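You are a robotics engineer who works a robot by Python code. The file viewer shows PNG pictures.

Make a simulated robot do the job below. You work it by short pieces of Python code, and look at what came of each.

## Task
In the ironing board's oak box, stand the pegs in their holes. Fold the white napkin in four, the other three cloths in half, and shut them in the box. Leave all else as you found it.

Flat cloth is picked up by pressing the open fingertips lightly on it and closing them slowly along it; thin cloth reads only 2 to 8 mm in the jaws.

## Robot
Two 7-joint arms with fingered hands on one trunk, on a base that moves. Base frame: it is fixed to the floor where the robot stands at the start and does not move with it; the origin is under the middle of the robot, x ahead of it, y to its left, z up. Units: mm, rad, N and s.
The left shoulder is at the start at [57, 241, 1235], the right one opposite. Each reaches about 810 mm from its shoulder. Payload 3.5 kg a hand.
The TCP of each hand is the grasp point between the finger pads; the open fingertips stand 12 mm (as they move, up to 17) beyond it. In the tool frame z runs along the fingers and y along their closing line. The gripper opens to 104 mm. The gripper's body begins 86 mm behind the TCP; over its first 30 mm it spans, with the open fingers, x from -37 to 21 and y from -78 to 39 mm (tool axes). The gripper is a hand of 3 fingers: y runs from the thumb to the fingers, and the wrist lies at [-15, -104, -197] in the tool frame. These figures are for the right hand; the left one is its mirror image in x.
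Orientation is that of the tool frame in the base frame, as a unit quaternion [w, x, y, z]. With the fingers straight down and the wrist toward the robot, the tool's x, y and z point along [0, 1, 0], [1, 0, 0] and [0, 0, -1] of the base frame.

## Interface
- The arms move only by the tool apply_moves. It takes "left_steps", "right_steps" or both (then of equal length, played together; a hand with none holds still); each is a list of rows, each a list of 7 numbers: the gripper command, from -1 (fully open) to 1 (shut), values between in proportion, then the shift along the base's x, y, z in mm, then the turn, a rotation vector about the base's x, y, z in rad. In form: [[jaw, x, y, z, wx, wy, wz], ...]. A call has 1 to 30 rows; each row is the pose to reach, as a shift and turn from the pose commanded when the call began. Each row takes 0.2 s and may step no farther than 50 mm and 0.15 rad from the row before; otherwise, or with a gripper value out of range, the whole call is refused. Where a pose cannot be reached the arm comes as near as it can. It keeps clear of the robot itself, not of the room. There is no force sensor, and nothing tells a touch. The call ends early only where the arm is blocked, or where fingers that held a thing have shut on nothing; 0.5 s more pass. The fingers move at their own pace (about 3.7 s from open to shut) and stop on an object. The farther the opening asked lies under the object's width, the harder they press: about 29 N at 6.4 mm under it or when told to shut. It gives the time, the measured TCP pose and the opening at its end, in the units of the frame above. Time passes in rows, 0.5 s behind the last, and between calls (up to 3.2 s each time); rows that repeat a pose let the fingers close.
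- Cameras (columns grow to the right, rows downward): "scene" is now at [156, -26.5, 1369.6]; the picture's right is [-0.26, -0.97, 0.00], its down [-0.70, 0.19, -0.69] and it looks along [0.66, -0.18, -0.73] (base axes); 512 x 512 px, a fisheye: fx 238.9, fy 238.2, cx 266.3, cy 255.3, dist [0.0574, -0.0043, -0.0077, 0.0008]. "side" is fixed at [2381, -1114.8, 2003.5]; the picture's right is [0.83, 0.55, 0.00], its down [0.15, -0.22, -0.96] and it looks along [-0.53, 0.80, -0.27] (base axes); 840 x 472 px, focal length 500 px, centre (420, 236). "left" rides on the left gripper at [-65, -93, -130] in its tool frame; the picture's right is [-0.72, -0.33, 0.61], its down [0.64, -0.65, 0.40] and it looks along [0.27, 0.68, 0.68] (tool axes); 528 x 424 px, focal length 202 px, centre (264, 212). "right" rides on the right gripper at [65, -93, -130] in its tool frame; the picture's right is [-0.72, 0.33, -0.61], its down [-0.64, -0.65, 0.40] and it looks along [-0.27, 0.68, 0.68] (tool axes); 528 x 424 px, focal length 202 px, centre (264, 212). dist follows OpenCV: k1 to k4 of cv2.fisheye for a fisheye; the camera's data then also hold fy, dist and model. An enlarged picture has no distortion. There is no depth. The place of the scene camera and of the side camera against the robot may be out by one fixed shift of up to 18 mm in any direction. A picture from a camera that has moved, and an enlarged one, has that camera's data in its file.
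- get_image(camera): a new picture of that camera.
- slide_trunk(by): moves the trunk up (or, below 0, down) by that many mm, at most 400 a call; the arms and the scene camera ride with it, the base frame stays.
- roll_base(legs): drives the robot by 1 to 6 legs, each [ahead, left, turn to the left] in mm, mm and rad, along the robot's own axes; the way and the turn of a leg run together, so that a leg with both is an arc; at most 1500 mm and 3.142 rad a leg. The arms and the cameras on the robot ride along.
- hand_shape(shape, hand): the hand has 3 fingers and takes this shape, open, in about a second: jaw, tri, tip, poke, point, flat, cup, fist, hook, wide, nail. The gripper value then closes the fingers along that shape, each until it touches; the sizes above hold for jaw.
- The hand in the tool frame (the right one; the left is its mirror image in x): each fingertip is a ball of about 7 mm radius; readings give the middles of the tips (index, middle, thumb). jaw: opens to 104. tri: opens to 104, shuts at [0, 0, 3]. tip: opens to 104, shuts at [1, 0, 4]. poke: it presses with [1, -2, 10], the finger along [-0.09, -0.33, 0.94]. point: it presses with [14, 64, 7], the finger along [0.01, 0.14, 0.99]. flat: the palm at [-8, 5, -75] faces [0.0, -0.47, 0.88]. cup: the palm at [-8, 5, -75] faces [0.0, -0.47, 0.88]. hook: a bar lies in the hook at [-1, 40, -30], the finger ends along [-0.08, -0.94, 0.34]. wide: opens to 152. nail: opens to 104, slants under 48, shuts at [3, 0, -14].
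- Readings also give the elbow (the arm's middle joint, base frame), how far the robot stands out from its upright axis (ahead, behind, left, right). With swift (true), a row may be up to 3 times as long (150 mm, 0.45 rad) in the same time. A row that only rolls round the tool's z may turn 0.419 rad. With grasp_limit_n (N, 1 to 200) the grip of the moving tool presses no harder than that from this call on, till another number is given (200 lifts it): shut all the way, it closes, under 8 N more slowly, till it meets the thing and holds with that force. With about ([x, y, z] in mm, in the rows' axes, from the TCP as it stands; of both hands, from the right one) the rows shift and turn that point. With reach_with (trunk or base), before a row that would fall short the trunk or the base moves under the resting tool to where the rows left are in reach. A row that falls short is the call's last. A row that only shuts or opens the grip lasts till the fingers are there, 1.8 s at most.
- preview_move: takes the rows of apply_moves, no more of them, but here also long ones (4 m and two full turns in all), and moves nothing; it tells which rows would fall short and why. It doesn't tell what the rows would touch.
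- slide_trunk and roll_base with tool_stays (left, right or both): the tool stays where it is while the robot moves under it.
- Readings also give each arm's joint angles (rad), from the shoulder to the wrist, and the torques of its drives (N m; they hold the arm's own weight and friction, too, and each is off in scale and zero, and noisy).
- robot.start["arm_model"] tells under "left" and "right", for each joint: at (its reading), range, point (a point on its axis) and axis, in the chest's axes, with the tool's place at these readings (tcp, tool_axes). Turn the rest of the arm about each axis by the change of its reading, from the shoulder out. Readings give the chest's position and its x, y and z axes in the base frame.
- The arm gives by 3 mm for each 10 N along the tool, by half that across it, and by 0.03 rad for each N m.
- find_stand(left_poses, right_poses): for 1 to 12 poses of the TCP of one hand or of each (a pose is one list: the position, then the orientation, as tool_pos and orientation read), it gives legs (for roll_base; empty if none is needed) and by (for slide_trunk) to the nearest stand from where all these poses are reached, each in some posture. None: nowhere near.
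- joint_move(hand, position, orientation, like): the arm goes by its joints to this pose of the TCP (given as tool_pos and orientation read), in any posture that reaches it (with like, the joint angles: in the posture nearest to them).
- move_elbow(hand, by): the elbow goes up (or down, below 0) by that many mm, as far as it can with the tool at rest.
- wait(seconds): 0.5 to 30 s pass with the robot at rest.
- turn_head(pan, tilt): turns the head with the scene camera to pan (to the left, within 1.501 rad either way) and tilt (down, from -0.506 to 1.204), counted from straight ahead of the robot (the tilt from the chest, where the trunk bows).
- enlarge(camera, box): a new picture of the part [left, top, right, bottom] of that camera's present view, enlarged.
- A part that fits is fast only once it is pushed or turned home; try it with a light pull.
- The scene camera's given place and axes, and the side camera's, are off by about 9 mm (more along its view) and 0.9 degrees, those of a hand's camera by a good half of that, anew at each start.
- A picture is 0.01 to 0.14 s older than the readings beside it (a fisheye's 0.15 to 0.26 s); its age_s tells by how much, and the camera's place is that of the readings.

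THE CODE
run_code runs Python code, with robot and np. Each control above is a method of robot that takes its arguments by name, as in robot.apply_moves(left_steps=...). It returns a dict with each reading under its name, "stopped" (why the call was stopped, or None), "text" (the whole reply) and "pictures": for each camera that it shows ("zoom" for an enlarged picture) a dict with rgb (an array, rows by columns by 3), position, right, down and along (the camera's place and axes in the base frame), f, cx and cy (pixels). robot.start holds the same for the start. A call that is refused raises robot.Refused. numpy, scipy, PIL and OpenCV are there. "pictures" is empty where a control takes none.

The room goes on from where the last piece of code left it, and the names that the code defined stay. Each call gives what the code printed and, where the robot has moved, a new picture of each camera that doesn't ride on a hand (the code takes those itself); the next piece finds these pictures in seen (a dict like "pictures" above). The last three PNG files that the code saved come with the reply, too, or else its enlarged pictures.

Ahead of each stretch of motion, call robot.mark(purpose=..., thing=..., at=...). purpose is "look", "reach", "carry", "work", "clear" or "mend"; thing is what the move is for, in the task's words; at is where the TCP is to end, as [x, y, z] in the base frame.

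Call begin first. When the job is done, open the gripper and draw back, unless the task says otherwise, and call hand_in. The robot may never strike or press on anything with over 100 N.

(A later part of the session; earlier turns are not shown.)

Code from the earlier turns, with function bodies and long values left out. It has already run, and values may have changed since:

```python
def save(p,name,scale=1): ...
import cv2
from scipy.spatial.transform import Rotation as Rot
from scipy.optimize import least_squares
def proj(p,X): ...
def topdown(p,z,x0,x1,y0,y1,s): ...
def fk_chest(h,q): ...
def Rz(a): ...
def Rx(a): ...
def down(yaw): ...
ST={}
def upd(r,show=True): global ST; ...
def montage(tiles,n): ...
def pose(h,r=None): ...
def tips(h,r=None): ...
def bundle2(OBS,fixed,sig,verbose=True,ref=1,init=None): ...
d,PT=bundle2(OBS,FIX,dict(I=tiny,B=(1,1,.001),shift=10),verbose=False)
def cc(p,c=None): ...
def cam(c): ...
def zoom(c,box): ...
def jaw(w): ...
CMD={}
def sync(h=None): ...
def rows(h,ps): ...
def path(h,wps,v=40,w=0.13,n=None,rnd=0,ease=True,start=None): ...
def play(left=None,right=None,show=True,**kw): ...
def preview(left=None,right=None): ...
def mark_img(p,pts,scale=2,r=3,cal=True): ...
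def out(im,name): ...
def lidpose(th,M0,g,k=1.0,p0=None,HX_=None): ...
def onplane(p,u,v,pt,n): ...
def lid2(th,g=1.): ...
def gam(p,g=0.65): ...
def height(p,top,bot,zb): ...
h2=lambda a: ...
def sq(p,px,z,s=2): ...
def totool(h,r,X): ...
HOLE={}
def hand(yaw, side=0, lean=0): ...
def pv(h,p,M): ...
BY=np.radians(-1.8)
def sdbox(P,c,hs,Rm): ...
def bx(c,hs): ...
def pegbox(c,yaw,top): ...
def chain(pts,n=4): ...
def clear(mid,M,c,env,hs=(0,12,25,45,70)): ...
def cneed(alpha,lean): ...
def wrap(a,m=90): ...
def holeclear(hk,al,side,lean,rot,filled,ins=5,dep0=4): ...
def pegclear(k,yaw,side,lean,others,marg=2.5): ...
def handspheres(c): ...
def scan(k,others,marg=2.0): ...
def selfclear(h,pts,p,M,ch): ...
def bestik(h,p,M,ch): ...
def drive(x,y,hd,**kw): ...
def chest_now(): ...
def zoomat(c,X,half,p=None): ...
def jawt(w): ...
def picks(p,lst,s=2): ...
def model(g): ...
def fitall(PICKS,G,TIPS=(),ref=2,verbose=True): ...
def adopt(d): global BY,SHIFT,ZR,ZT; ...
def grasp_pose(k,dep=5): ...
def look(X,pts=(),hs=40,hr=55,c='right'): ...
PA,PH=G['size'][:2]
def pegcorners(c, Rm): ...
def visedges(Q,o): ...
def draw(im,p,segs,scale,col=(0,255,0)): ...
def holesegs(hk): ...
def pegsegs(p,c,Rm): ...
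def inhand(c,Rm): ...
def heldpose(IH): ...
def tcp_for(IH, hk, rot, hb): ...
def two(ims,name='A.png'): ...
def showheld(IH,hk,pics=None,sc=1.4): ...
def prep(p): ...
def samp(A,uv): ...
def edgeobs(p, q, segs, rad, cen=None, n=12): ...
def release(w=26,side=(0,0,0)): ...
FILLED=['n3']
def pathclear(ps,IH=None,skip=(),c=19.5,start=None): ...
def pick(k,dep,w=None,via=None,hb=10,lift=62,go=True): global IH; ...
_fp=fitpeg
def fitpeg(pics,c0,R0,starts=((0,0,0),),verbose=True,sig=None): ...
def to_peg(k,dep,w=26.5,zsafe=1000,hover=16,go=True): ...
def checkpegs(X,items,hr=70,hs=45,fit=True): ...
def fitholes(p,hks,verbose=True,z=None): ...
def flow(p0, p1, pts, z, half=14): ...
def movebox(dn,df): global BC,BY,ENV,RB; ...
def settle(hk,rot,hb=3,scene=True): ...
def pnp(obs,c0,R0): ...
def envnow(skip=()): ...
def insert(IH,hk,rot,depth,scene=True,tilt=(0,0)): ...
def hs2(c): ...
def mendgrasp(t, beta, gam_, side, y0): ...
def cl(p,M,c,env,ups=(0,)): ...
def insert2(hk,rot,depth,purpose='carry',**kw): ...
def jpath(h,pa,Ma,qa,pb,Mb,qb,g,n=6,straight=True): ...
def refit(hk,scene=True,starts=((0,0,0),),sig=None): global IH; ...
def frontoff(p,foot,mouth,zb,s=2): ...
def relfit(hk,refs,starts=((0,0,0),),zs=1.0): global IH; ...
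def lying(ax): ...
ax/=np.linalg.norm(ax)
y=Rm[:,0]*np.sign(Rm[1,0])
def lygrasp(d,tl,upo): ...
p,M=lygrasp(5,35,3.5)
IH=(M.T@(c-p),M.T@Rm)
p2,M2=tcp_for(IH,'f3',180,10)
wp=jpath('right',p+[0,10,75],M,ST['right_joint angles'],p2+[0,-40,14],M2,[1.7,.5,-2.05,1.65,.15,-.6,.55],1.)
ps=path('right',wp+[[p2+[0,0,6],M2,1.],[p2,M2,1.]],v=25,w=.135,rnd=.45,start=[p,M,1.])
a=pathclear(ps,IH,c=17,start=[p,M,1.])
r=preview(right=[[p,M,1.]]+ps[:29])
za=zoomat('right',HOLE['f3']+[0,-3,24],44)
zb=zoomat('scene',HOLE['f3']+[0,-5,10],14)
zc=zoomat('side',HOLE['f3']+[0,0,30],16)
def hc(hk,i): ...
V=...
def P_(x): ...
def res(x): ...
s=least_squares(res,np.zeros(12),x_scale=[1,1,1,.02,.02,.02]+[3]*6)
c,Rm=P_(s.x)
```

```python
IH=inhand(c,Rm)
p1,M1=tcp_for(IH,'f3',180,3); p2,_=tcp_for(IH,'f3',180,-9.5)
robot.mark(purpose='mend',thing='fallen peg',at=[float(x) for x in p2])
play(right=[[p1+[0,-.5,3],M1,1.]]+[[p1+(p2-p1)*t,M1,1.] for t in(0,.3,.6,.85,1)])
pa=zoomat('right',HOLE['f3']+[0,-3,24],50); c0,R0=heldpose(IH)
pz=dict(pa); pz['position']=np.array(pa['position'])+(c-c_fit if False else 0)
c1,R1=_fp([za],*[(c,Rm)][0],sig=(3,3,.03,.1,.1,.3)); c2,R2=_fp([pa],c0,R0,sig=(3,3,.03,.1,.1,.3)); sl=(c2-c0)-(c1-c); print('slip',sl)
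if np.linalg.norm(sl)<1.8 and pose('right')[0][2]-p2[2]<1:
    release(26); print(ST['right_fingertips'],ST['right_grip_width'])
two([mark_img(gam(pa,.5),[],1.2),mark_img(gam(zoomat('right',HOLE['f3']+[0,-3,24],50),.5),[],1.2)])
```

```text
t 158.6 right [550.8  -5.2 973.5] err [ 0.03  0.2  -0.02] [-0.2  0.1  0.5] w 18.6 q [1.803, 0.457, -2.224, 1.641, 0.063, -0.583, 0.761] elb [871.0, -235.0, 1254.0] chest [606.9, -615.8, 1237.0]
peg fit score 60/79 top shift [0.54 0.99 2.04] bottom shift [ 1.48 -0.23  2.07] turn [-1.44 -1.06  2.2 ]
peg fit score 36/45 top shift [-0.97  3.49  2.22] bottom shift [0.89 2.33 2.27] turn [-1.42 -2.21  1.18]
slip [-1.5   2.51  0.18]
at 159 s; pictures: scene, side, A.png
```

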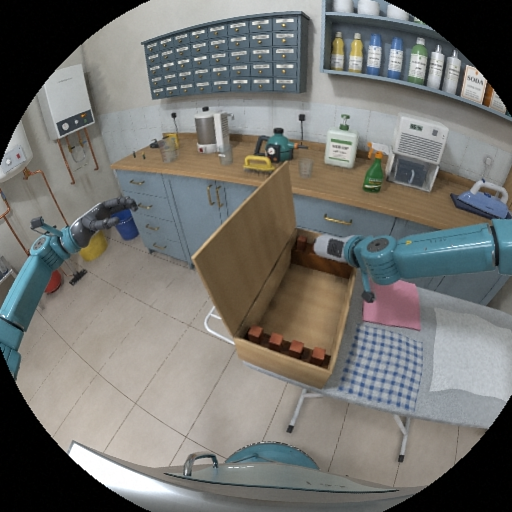

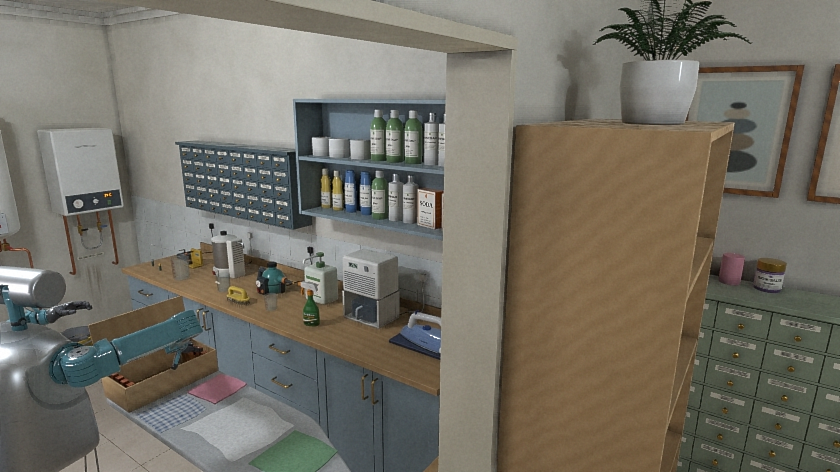

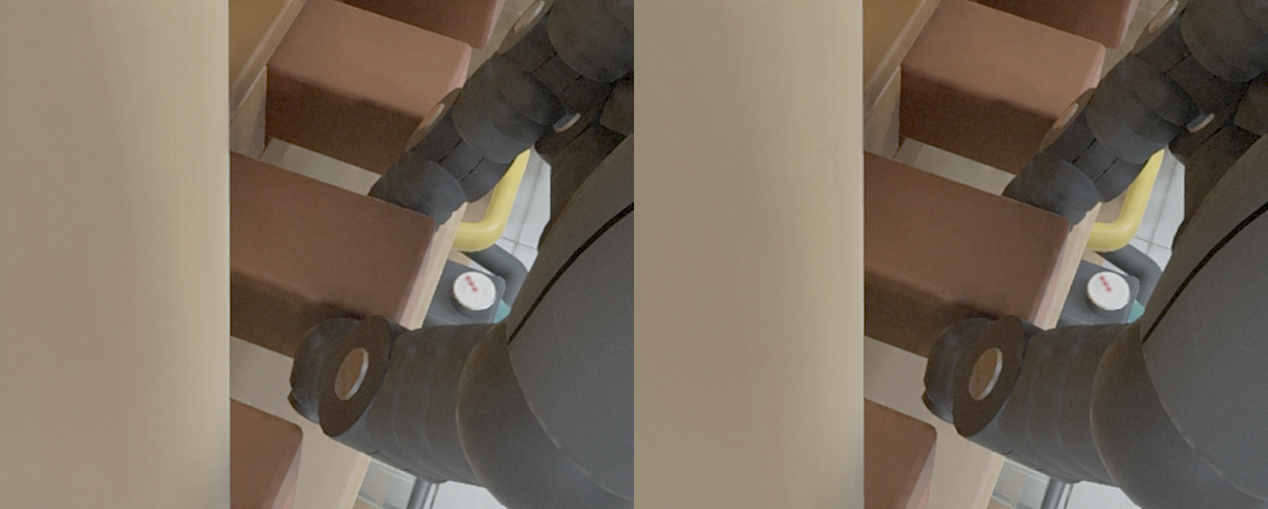

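```python
s0=zoomat('side',HOLE['f3']+[0,0,30],16)
release(26); print(ST['right_fingertips'],ST['right_grip_width'])
s1=zoomat('side',HOLE['f3']+[0,0,30],16)
two([mark_img(gam(s0,.55),[],.8),mark_img(gam(s1,.55),[],.8)]); out(mark_img(gam(zoomat('right',HOLE['f3']+[0,-3,24],50),.5),[],1.2),'B.png')
```

```text
[[-0.1, 19.8, 3.8], [-8.2, -3.1, -51.5], [-1.6, -20.4, 2.7]] 24.6
at 160 s; pictures: scene, side, A.png, B.png
```

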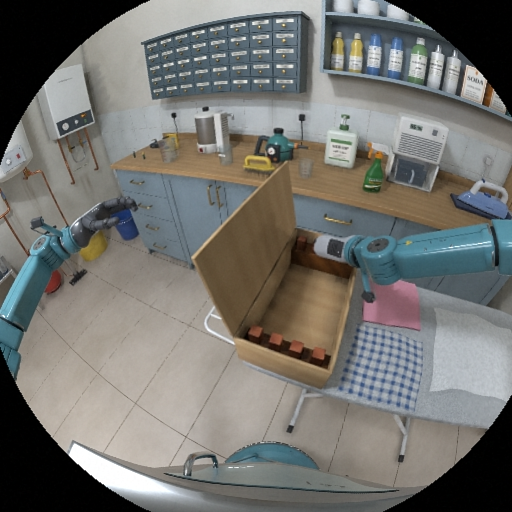

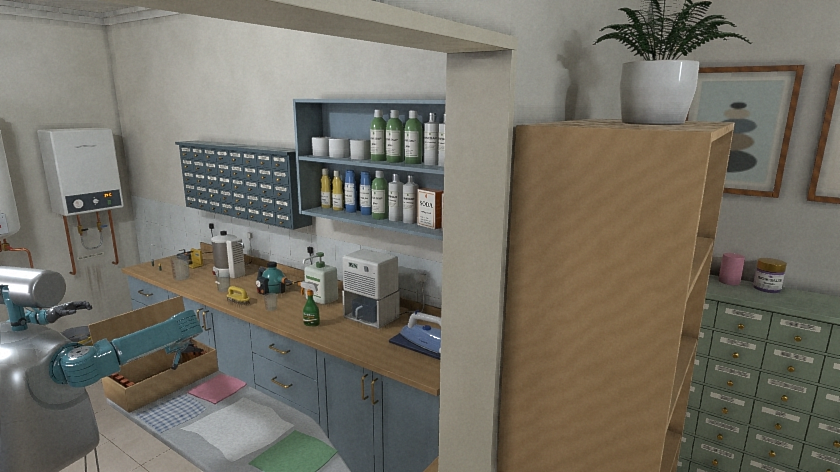

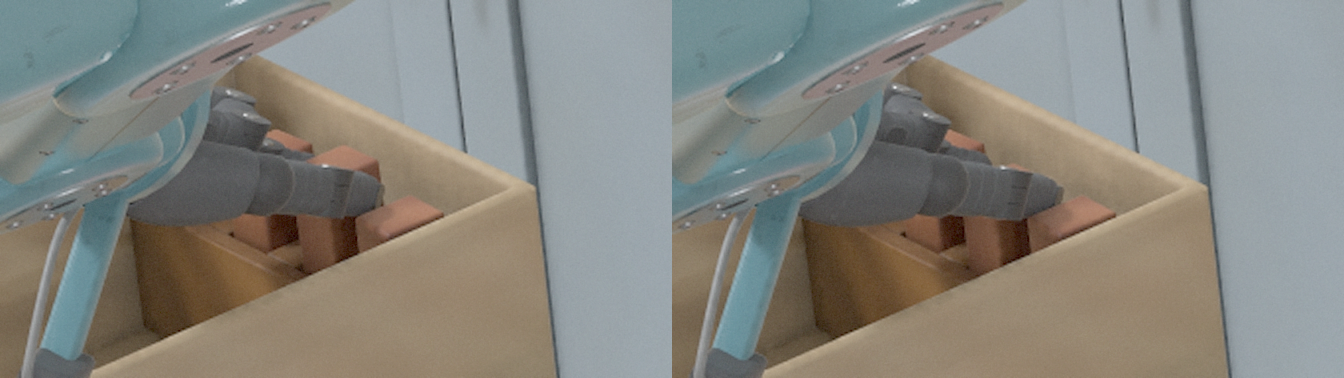

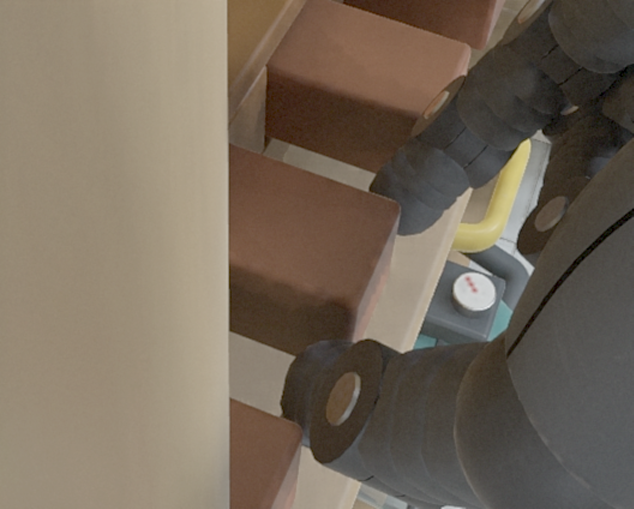

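```python
FILLED.append('f3')
x0,y0,h0=ST['robot x, y, heading']; RW=lambda a,l,z:np.array([x0,y0,0])+Rz(h0)@np.array([a,l,z])
p0,M0,g0=CMD['right']; Mr=down(h0); pr=RW(430,-260,1090)
wr=[[p0+[0,-4,24],M0,g0]]+jpath('right',p0+[5,-15,60],M0,ST['right_joint angles'],pr,Mr,[1.5,.9,-1.2,1.9,1.1,-1.4,1.3],g0)
psr=path('right',wr,v=30,w=.135,rnd=.45)
pl0,Ml0,gl0=CMD['left']; pl=RW(420,250,1240)
wl=jpath('left',pl0,Ml0,ST['left_joint angles'],pl,down(h0),[1.7,.8,-1.2,1.9,1.3,-1.6,1.3],jaw(80),straight=False)[1:]
for i,w_ in enumerate(wl): w_[2]=gl0+(jaw(80)-gl0)*(i+1)/len(wl)
psl=path('left',wl,v=35,w=.135,rnd=.45); n=max(len(psl),len(psr)); psl=path('left',wl,v=35,w=.135,rnd=.45,n=n); psr=path('right',wr,v=30,w=.135,rnd=.45,n=n)
a=pathclear(psr[1:],start=psr[0])
def lclear(ps,c=45):
    S=handspheres(c)*[-1,1,1,1]; return np.array([min((sdbox(S[:,:3]@M.T+p,*e)-S[:,3]).min() for e in envnow()) for p,M,g in ps])
print(n,lclear(psl).round()); r=preview(left=psl,right=psr)
if a[0]>1 and lclear(psl).min()>25 and 'every row' in r['text']:
    robot.mark(purpose='clear',thing='peg',at=[float(x) for x in pr]); play(left=psl,right=psr)
    zq=zoomat('scene',[527,-160,940],80); im=mark_img(gam(zq),[],1.8)
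    for k in HOLE: draw(im,zq,pegsegs(zq,HOLE[k]+[0,0,33],Rz(BY)),1.8)
    out(im,'A.png')
```

```text
clear hand [ 27.  49.  57.  55.  54.  56.  60.  67.  75.  82.  92. 105. 120. 138. 156. 163.] min 16.2
17 [217. 191. 165. 138. 113.  92.  78.  68.  64.  65.  69.  79.  91. 104. 113. 123. 126.]
every row is in reach
left fingertips at the last pose, as now bent (base frame): [[264.0, -280.0, 1236.0], [248.0, -285.0, 1236.0], [275.0, -341.0, 1237.0]]
right fingertips at the last pose, as now bent (base frame): [[751.0, -148.0, 1086.0], [765.0, -169.0, 1142.0], [763.0, -187.0, 1087.0]]
t 163.8 left [ 266.1 -310.6 1239.6] err [-0.7   0.06 -0.4 ] [0.  0.  0.3] w 79.4 q [1.852, 1.012, -0.991, 2.145, 1.456, -1.852, 1.054] elb [90.0, -552.0, 1283.0] chest [606.8, -615.9, 1237.6]
t 163.8 right [ 755.9 -168.  1090.1] err [-0.59 -0.18  0.1 ] [0.1 0.4 0. ] w 25.8 q [2.279, 1.192, -2.039, 2.354, 1.187, -1.223, 1.23] elb [1065.0, -351.0, 1302.0] chest [606.8, -615.9, 1237.6]
at 164 s; pictures: scene, side, A.png
```

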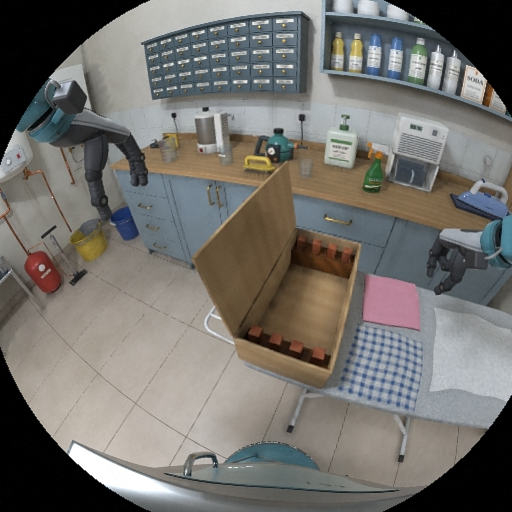

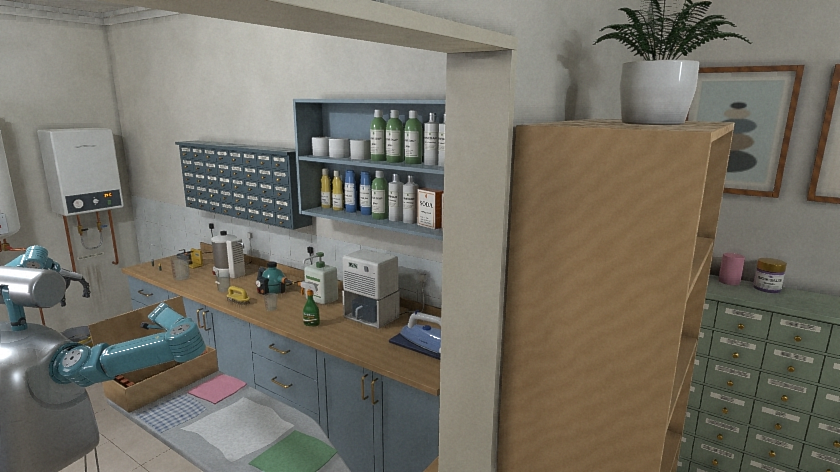

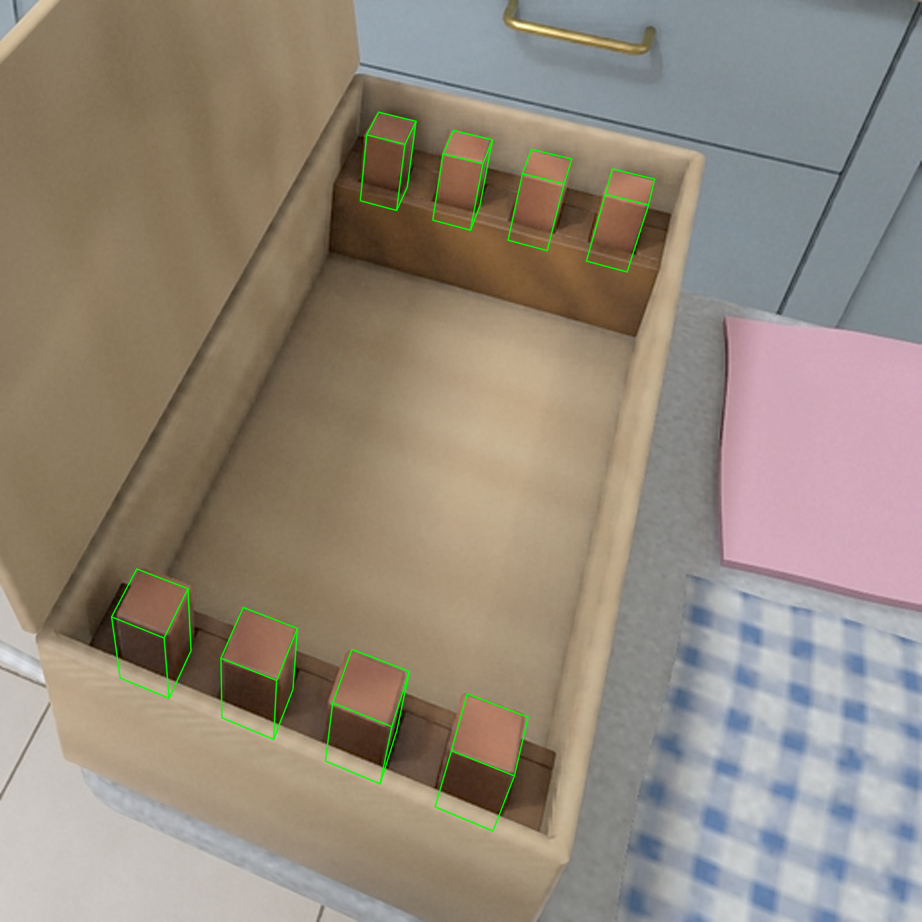

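```python
robot.mark(purpose='reach',thing='white napkin',at=[1130,-178,892])
drive(1010,-670,np.radians(88))
upd(robot.hand_shape(shape='jaw',hand='right'),False); sync(); CMD['right'][2]=-1.
sc3=cam('scene'); W1=zoomat('scene',[1015,-170,880],75,sc3); Rw=cam('right'); Lw=cam('left')
a=(620,1440,-380,60,1.6)
def tdv(p,z,x0,x1,y0,y1,s,step=50,g=1.0):
    im=topdown(cc(gam(p,g)),z,x0,x1,y0,y1,s); im=np.ascontiguousarray(np.rot90(im,-1))   # x to the right, y up
    for x in range(int(np.ceil(x0/step)*step),int(x1),step):
        c=int((x-x0)*s); ov=im.copy(); cv2.line(ov,(c,0),(c,im.shape[0]),(255,0,0),1); im=cv2.addWeighted(ov,.22,im,.78,0); cv2.putText(im,str(x),(c+2,12),0,.4,(255,255,0),1)
    for y in range(int(np.ceil(y0/step)*step),int(y1),step):
        r=int((y1-y)*s); ov=im.copy(); cv2.line(ov,(0,r),(im.shape[1],r),(255,0,0),1); im=cv2.addWeighted(ov,.22,im,.78,0); cv2.putText(im,str(y),(2,r-2),0,.4,(255,255,0),1)
    return im
out(tdv(W1,880,820,1220,-370,10,2.5),'A.png'); save(Rw,'R.png',1.5)
```

```text
t 166.6 stopped None base [1003.2, -671.2, 1.532]
  left [770.8, -244.7, 1240.3] [0.001, 0.017, 1.0, -0.001] w 79.4 q [1.852, 1.012, -0.988, 2.143, 1.459, -1.852, 1.051] elb [530.0, -423.0, 1283.0]
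  right [1281.2, -252.9, 1089.7] [-0.002, 0.017, 1.0, 0.004] w 25.8 q [2.278, 1.192, -2.039, 2.354, 1.182, -1.223, 1.232] elb [1522.0, -519.0, 1302.0]
at 170 s; pictures: scene, side, A.png, R.png
```

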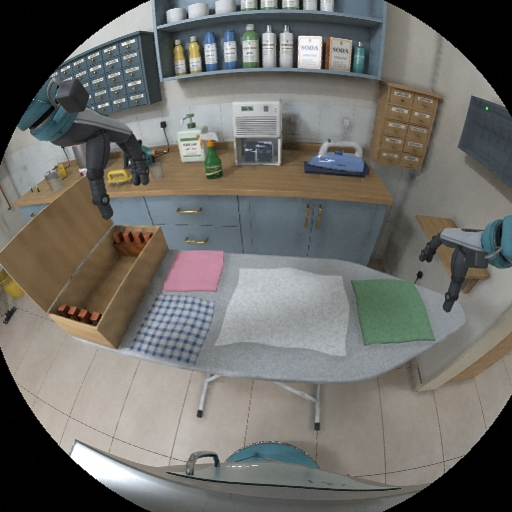

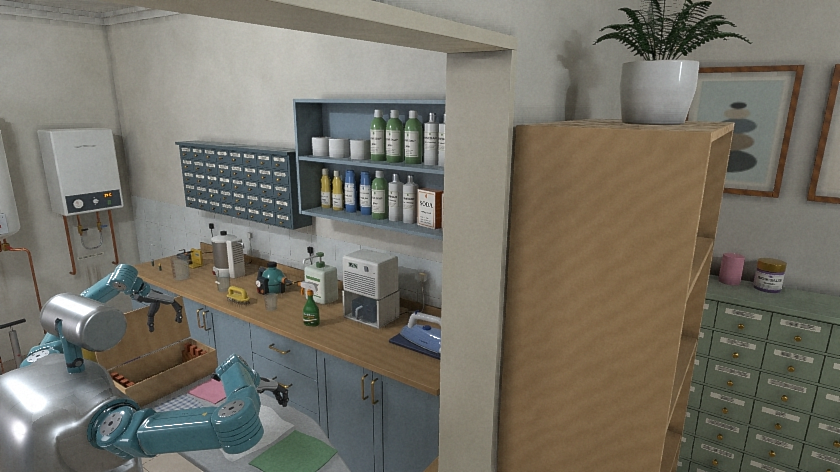

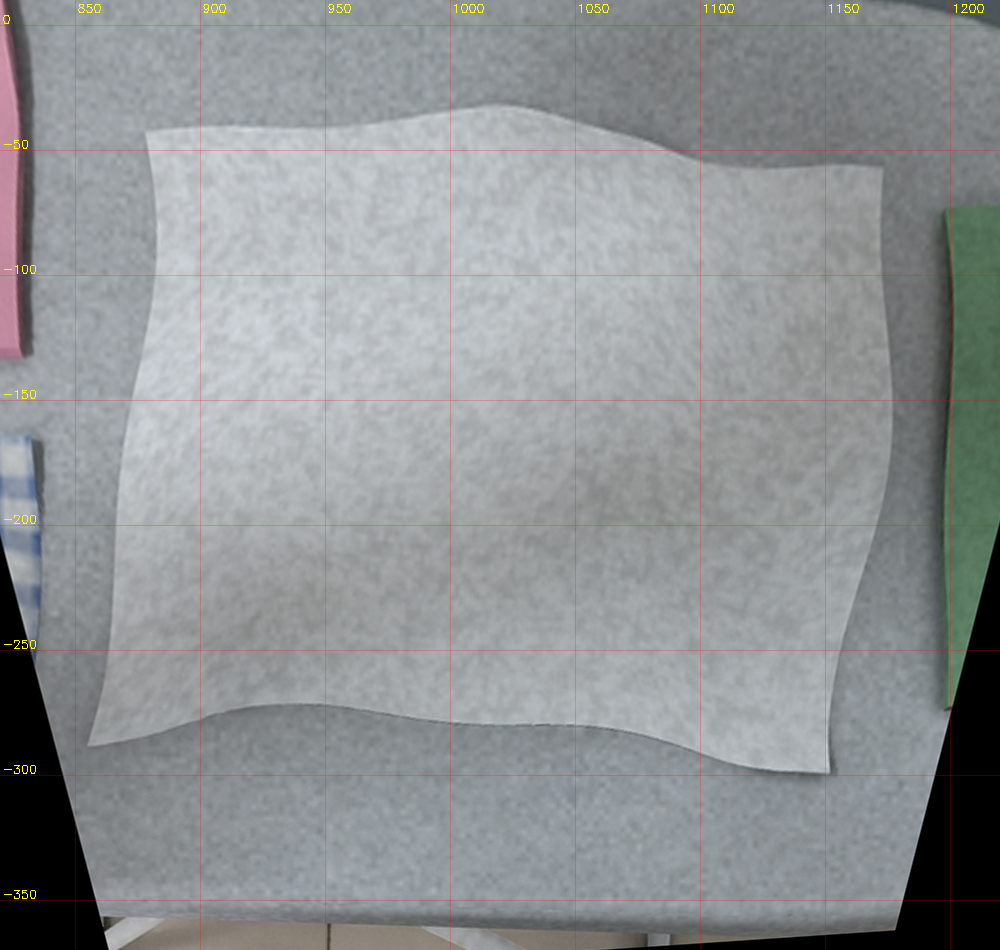

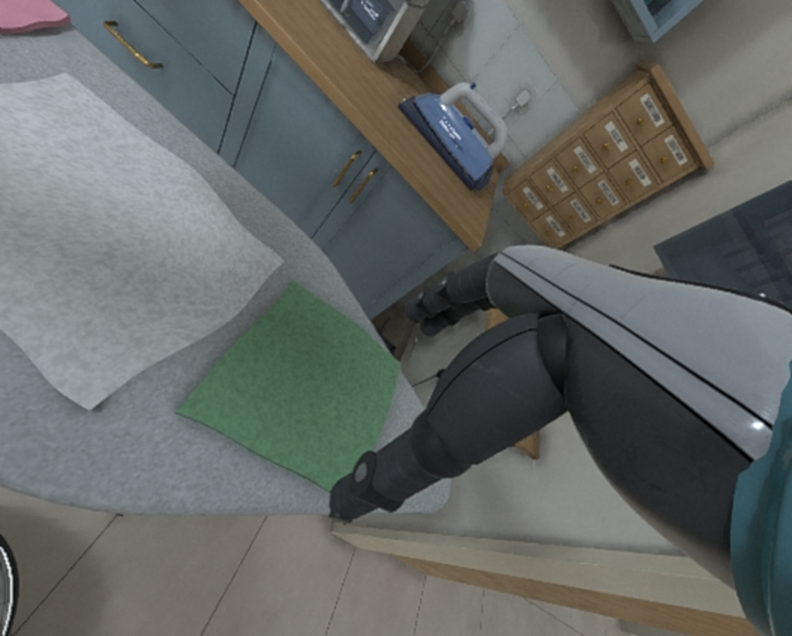

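```python
ZB=880.
Mn=down(np.radians(85.5)); PL=np.array([903,-158,ZB]); PR=np.array([1133,-175,ZB])
wl=[[PL+[-10,-10,110],Mn,jaw(80)],[PL+[0,0,24],Mn,jaw(80)]]; wr=[[PR+[15,-8,100],Mn,jaw(80)],[PR+[0,0,24],Mn,jaw(80)]]
psl=path('left',wl,v=28,rnd=.8); psr=path('right',wr,v=28,rnd=.8,n=len(psl)); r=preview(left=psl,right=psr)
if 'every row' in r['text']:
    robot.mark(purpose='reach',thing='white napkin',at=[float(x) for x in PR+[0,0,11]]); play(left=psl,right=psr)
    print(ST['left_fingertips'],ST['right_fingertips'],ST['left_joint torques'],ST['right_joint torques'])
    Lh=cam('left'); Rh=cam('right'); Sh=zoomat('scene',[1015,-170,880],75)
    two([mark_img(Lh,list(PT.values()),1.4),mark_img(Rh,list(PT.values()),1.4)])
    # board height from texture match between the hand pictures and the earlier head picture
    def zscan(pa,pb,X,half=30):
        o=[]
        for z in np.arange(872,890,1.):
            f=lambda i:cv2.GaussianBlur(i.astype(np.float32).mean(2),(0,0),1.5)-cv2.GaussianBlur(i.astype(np.float32).mean(2),(0,0),8)
            a=(X[0]-half,X[0]+half,X[1]-half,X[1]+half,2); i0=f(topdown(cc(pa),z,*a)); i1=f(topdown(cc(pb),z,a[0]-8,a[1]+8,a[2]-8,a[3]+8,2))
            _,mx,_,(c,r)=cv2.minMaxLoc(cv2.matchTemplate(i1,i0,cv2.TM_CCOEFF_NORMED)); o.append([z,-(r-16)/2,-(c-16)/2,mx])
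        o=np.array(o); i=np.argmin(np.hypot(o[:,1],o[:,2])); print('z',o[i],'ends',o[0],o[-1])
    zl=zoomat('left',[960,-140,880],80); zr=zoomat('right',[1075,-150,880],80)
    zscan(W1,zl,[965,-130]); zscan(W1,zr,[1070,-140]); zscan(Lh,Rh,[1015,-130])
```

```text
every row is in reach
left fingertips at the last pose, as now bent (base frame): [[912.0, -113.0, 900.0], [895.0, -110.0, 900.0], [899.0, -206.0, 901.0]]
right fingertips at the last pose, as now bent (base frame): [[1131.0, -117.0, 901.0], [1148.0, -117.0, 900.0], [1128.0, -234.0, 902.0]]
t 175.5 left [ 902.7 -158.7  903.7] err [-0.3 -0.7 -0.3] [-0.1  0.   0.1] w 79.4 q [1.222, 0.632, -1.464, 1.885, 0.557, -1.319, 1.302] elb [621.0, -365.0, 1124.0] chest [1005.7, -636.6, 1237.6]
t 175.5 right [1132.8 -174.7  904. ] err [-0.2  0.3  0. ] [-0.1 -0.2  0. ] w 81.4 q [1.723, 0.476, -2.093, 1.888, 0.726, -1.133, 1.803] elb [1374.0, -352.0, 1235.0] chest [1005.7, -636.6, 1237.6]
[[-6.2, 45.1, 4.8], [11.9, 46.7, 3.7], [0.2, -47.8, 2.8]] [[5.6, 46.7, 3.8], [-10.8, 47.0, 3.4], [0.3, -48.6, 3.4]] [13.07, 1.34, 6.19, 2.4, -0.57, 0.18, -0.05] [12.59, -1.13, 5.14, -1.24, -0.36, -0.09, 0.19]
z [872.    -0.5    0.5    0.73] ends [872.    -0.5    0.5    0.73] [889.    -1.5    0.     0.67]
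z [873.    -0.5    0.     0.87] ends [872.    -1.     0.     0.85] [889.     0.    -1.     0.75]
z [879.     0.    -0.5    0.93] ends [872.    -4.5    0.     0.94] [889.    5.5  -1.5   0.9]
at 176 s; pictures: scene, side, A.png
```

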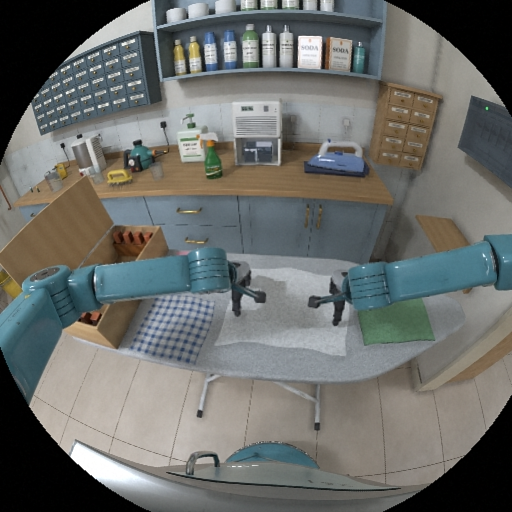

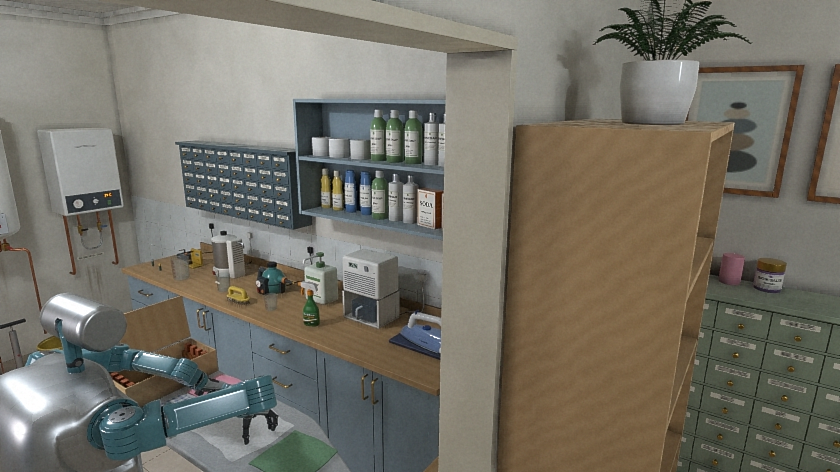

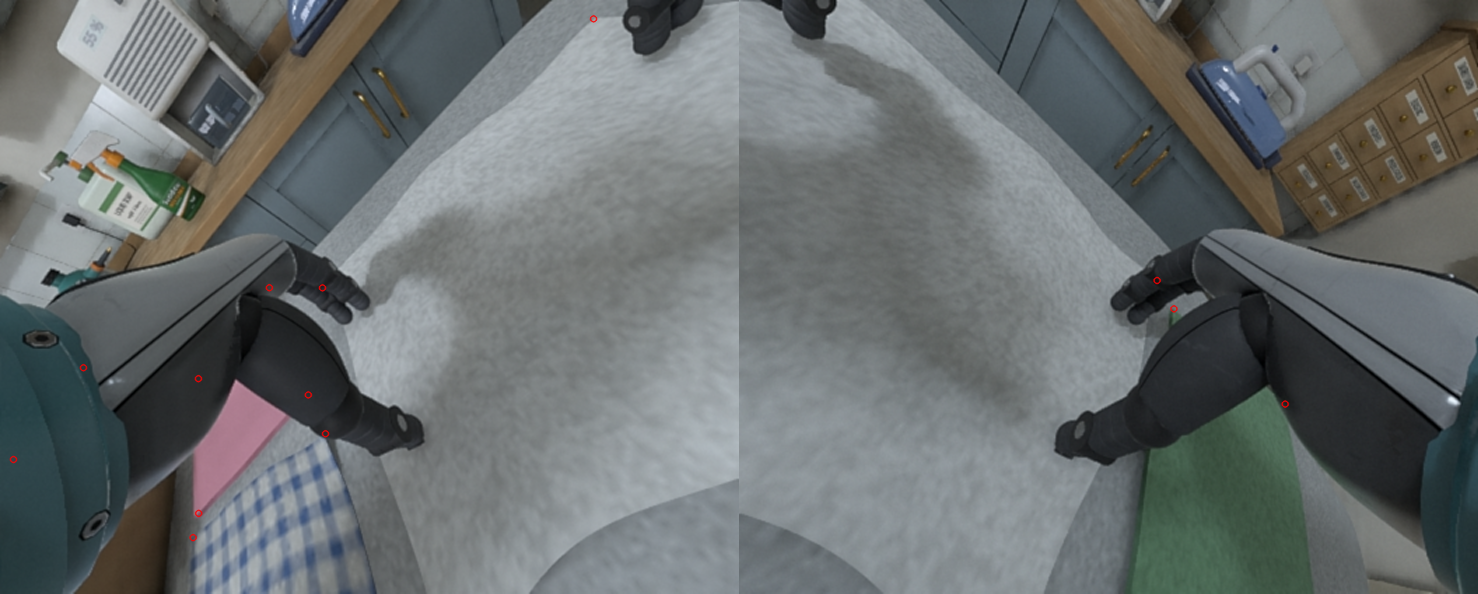

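```python
def armJ(h):
    q=np.array(ST[h+'_joint angles']); C=chest_now()[1]; p=fk_chest(h,q)[0]; J=np.array([(fk_chest(h,q+1e-4*e)[0]-p)/1e-4 for e in np.eye(7)]).T; return C@J/1000
def touchinfo(h,tau0=None):
    e=pose(h)[0][2]-CMD[h][0][2]; tau=np.array(ST[h+'_joint torques']); s='%s cmd z %.1f err %.2f tips z %s'%(h,CMD[h][0][2],e,tips(h)[:,2].round(1))
    if tau0 is not None: s+=' F~%s'%np.linalg.lstsq(armJ(h).T,tau0-tau,rcond=None)[0].round(1)
    print(s); return e
T0={h:np.array(ST[h+'_joint torques']) for h in CMD}
zt={'left':890.,'right':890.}; P0_={'left':PL,'right':PR}
def atz(h,z,w=80): return [np.r_[P0_[h][:2],z],Mn,jaw(w)]
play(**{h:[atz(h,z) for z in(899,894.5,891.5,890)] for h in zt},show=False)
E={h:touchinfo(h,T0[h]) for h in zt}
for it in range(2):
    mv={h:[atz(h,zt[h]-1.8)] for h in zt if E[h]<0.9}
    if not mv: break
    for h in mv: zt[h]-=1.8
    play(**mv,show=False); E={h:touchinfo(h,T0[h]) for h in zt}
two([mark_img(gam(zoomat(h,pose(h)[0]-[0,0,5],100),.9),[],1.3) for h in zt])
```

```text
left cmd z 890.0 err 2.10 tips z [887.9 888.6 889.1] F~[-1.8 -0.7  5.2]
right cmd z 890.0 err 1.40 tips z [887.7 888.1 887.9] F~[ 0.9 -1.1  5.1]
at 177 s; pictures: scene, side, A.png
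```

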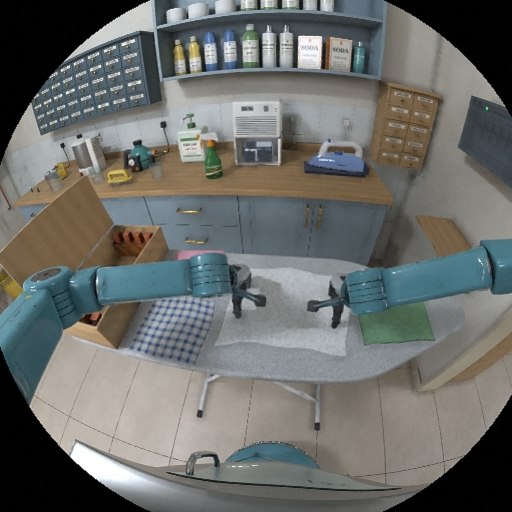

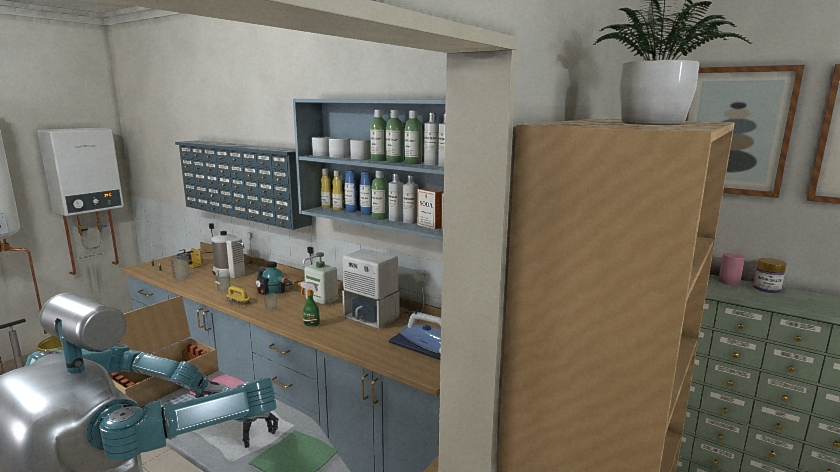

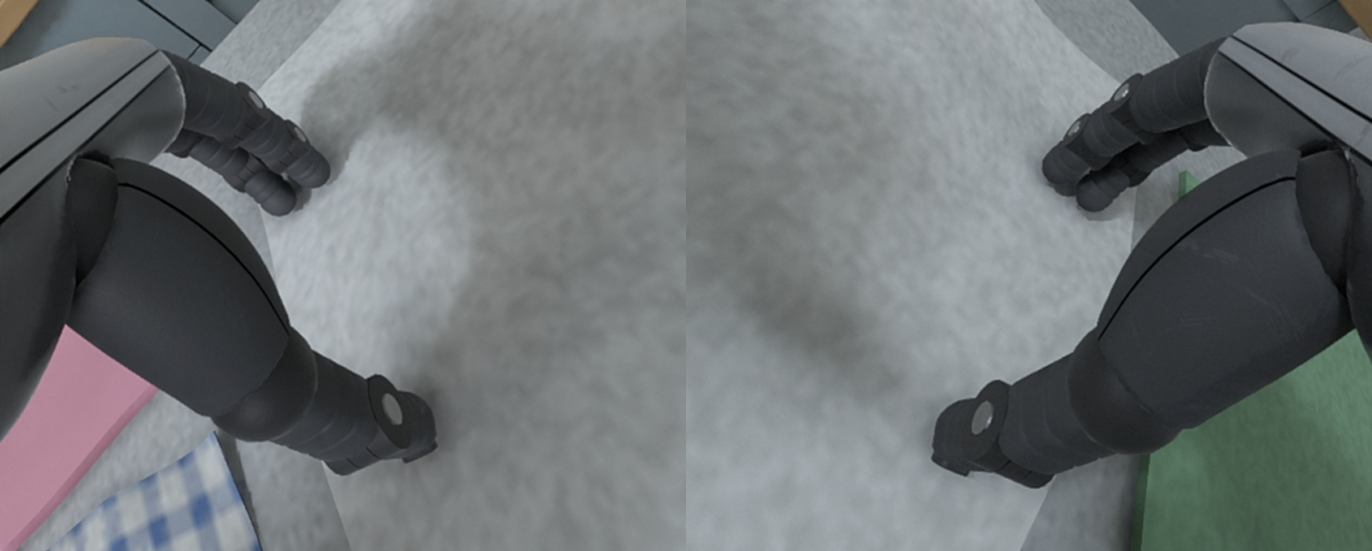

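```python
robot.mark(purpose='work',thing='white napkin',at=[float(x) for x in PR+[0,0,11]])
play(**{h:[atz(h,zt[h],w) for w in np.linspace(76,36,11)] for h in zt},grasp_limit_n=15,show=False)
E={h:touchinfo(h,T0[h]) for h in zt}; print(ST['left_fingertips'],ST['right_fingertips'])
two([mark_img(gam(cam(h),.9),[],1.4) for h in zt]); out(mark_img(zoomat('scene',[1015,-170,880],80),[],1.8),'B.png')
```

```text
!! stopped in row 3 (left hand): the held thing left the tool; the commanded pose is now the measured one ['stopped in row 3 (left hand): the held thing left the tool; the commanded pose is now the measured one']
left cmd z 892.6 err 0.00 tips z [888.7 888.6 889.3] F~[-0.2 -1.1  1.8]
right cmd z 891.2 err 0.00 tips z [888.1 888.5 890.5] F~[-0.5  0.   2.4]
[[-5.5, 41.0, 4.0], [10.8, 42.3, 4.1], [-0.2, -42.8, 3.2]] [[5.9, 25.5, 3.0], [-11.3, 29.7, 2.7], [0.2, -19.7, 0.7]]
at 180 s; pictures: scene, side, A.png, B.png
```

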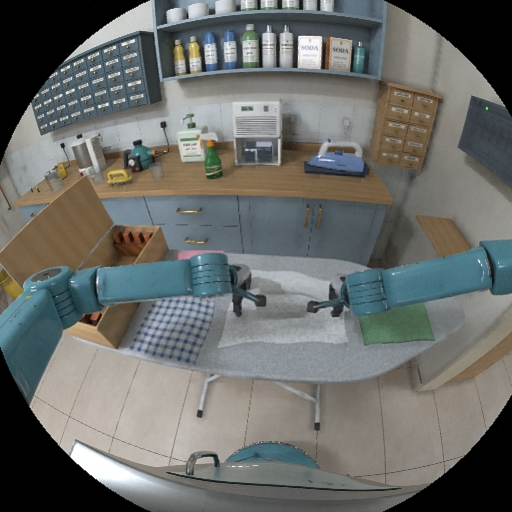

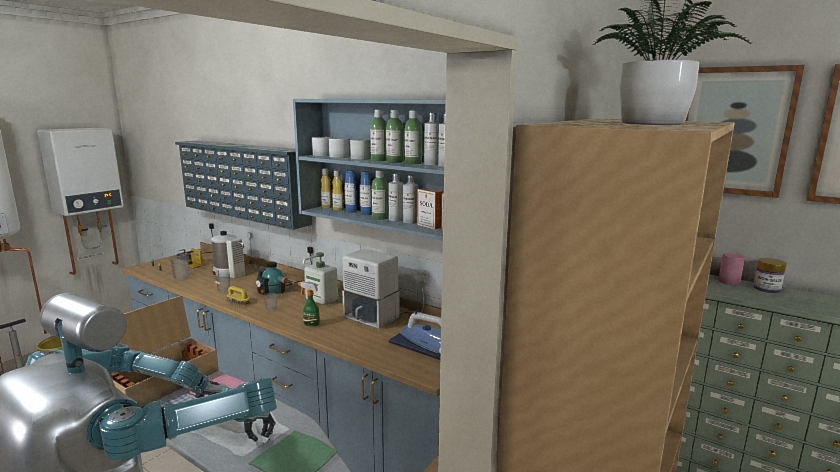

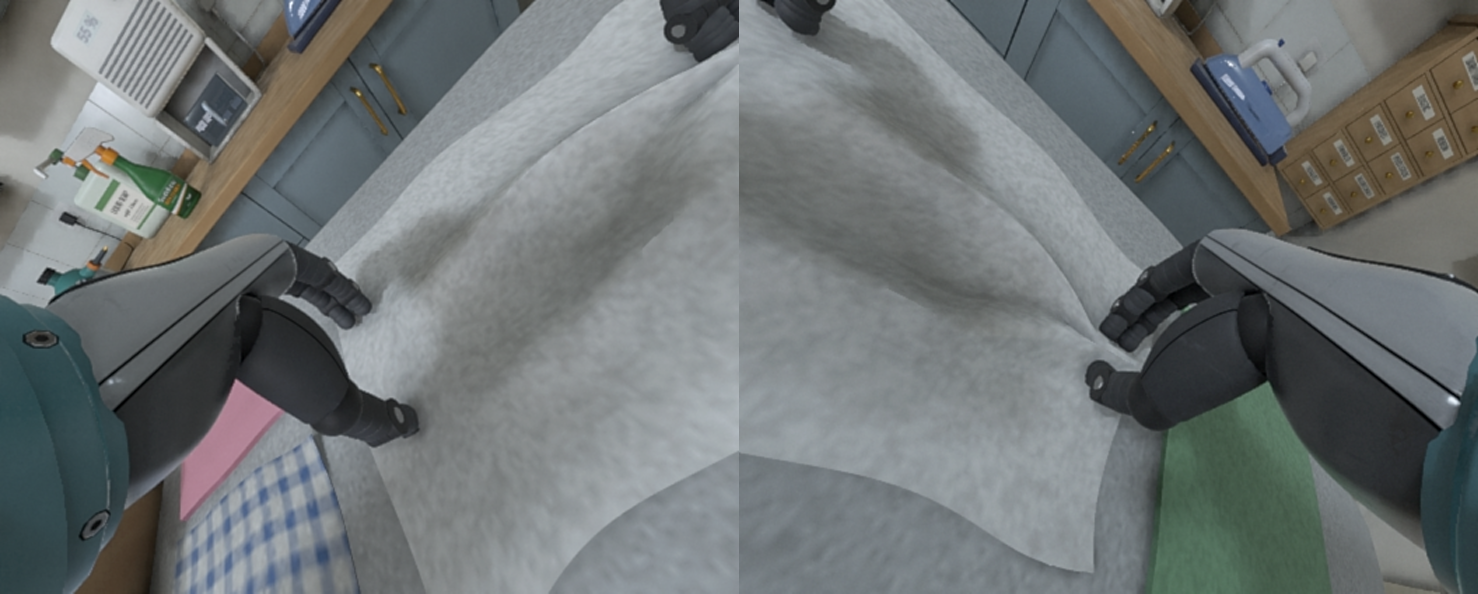

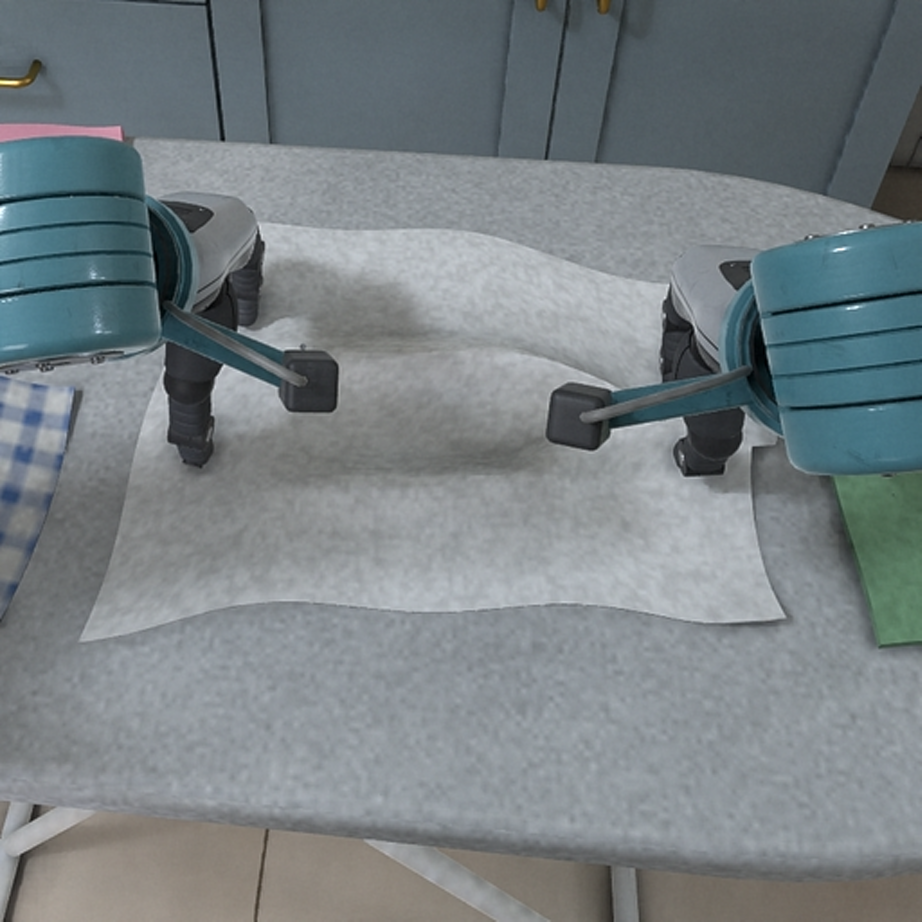

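```python
print(ST['left_grip_width'],ST['right_grip_width'])
zt={'left':890.8,'right':890.2}
r=play(left=[atz('left',zt['left'],66)]+[atz('left',zt['left'],w) for w in np.linspace(60,0,13)]+[atz('left',zt['left'],0)]*2,right=[atz('right',zt['right'],33)]*7+[atz('right',zt['right'],w) for w in np.linspace(30,0,7)]+[atz('right',zt['right'],0)]*2,show=False)
E={h:touchinfo(h,T0[h]) for h in zt}; print(ST['left_fingertips'],ST['right_fingertips'],ST['left_grip_width'],ST['right_grip_width'])
two([mark_img(gam(cam(h),.9),[],1.3) for h in zt]); out(mark_img(zoomat('scene',[1015,-170,880],80),[],1.6),'B.png')
```

```text
68.3 40.9
left cmd z 890.8 err 0.50 tips z [888.6 888.5 891.4] F~[-0.7 -0.5  4.2]
right cmd z 890.2 err 0.70 tips z [887.6 887.8 889.6] F~[-1.5  0.5  2.6]
[[-4.9, 8.7, 2.7], [11.1, 11.1, 2.8], [-0.5, -3.5, -0.1]] [[5.7, 7.4, 3.3], [-11.3, 10.9, 3.1], [0.5, -5.6, 1.3]] 9.4 9.2
at 185 s; pictures: scene, side, A.png, B.png
```

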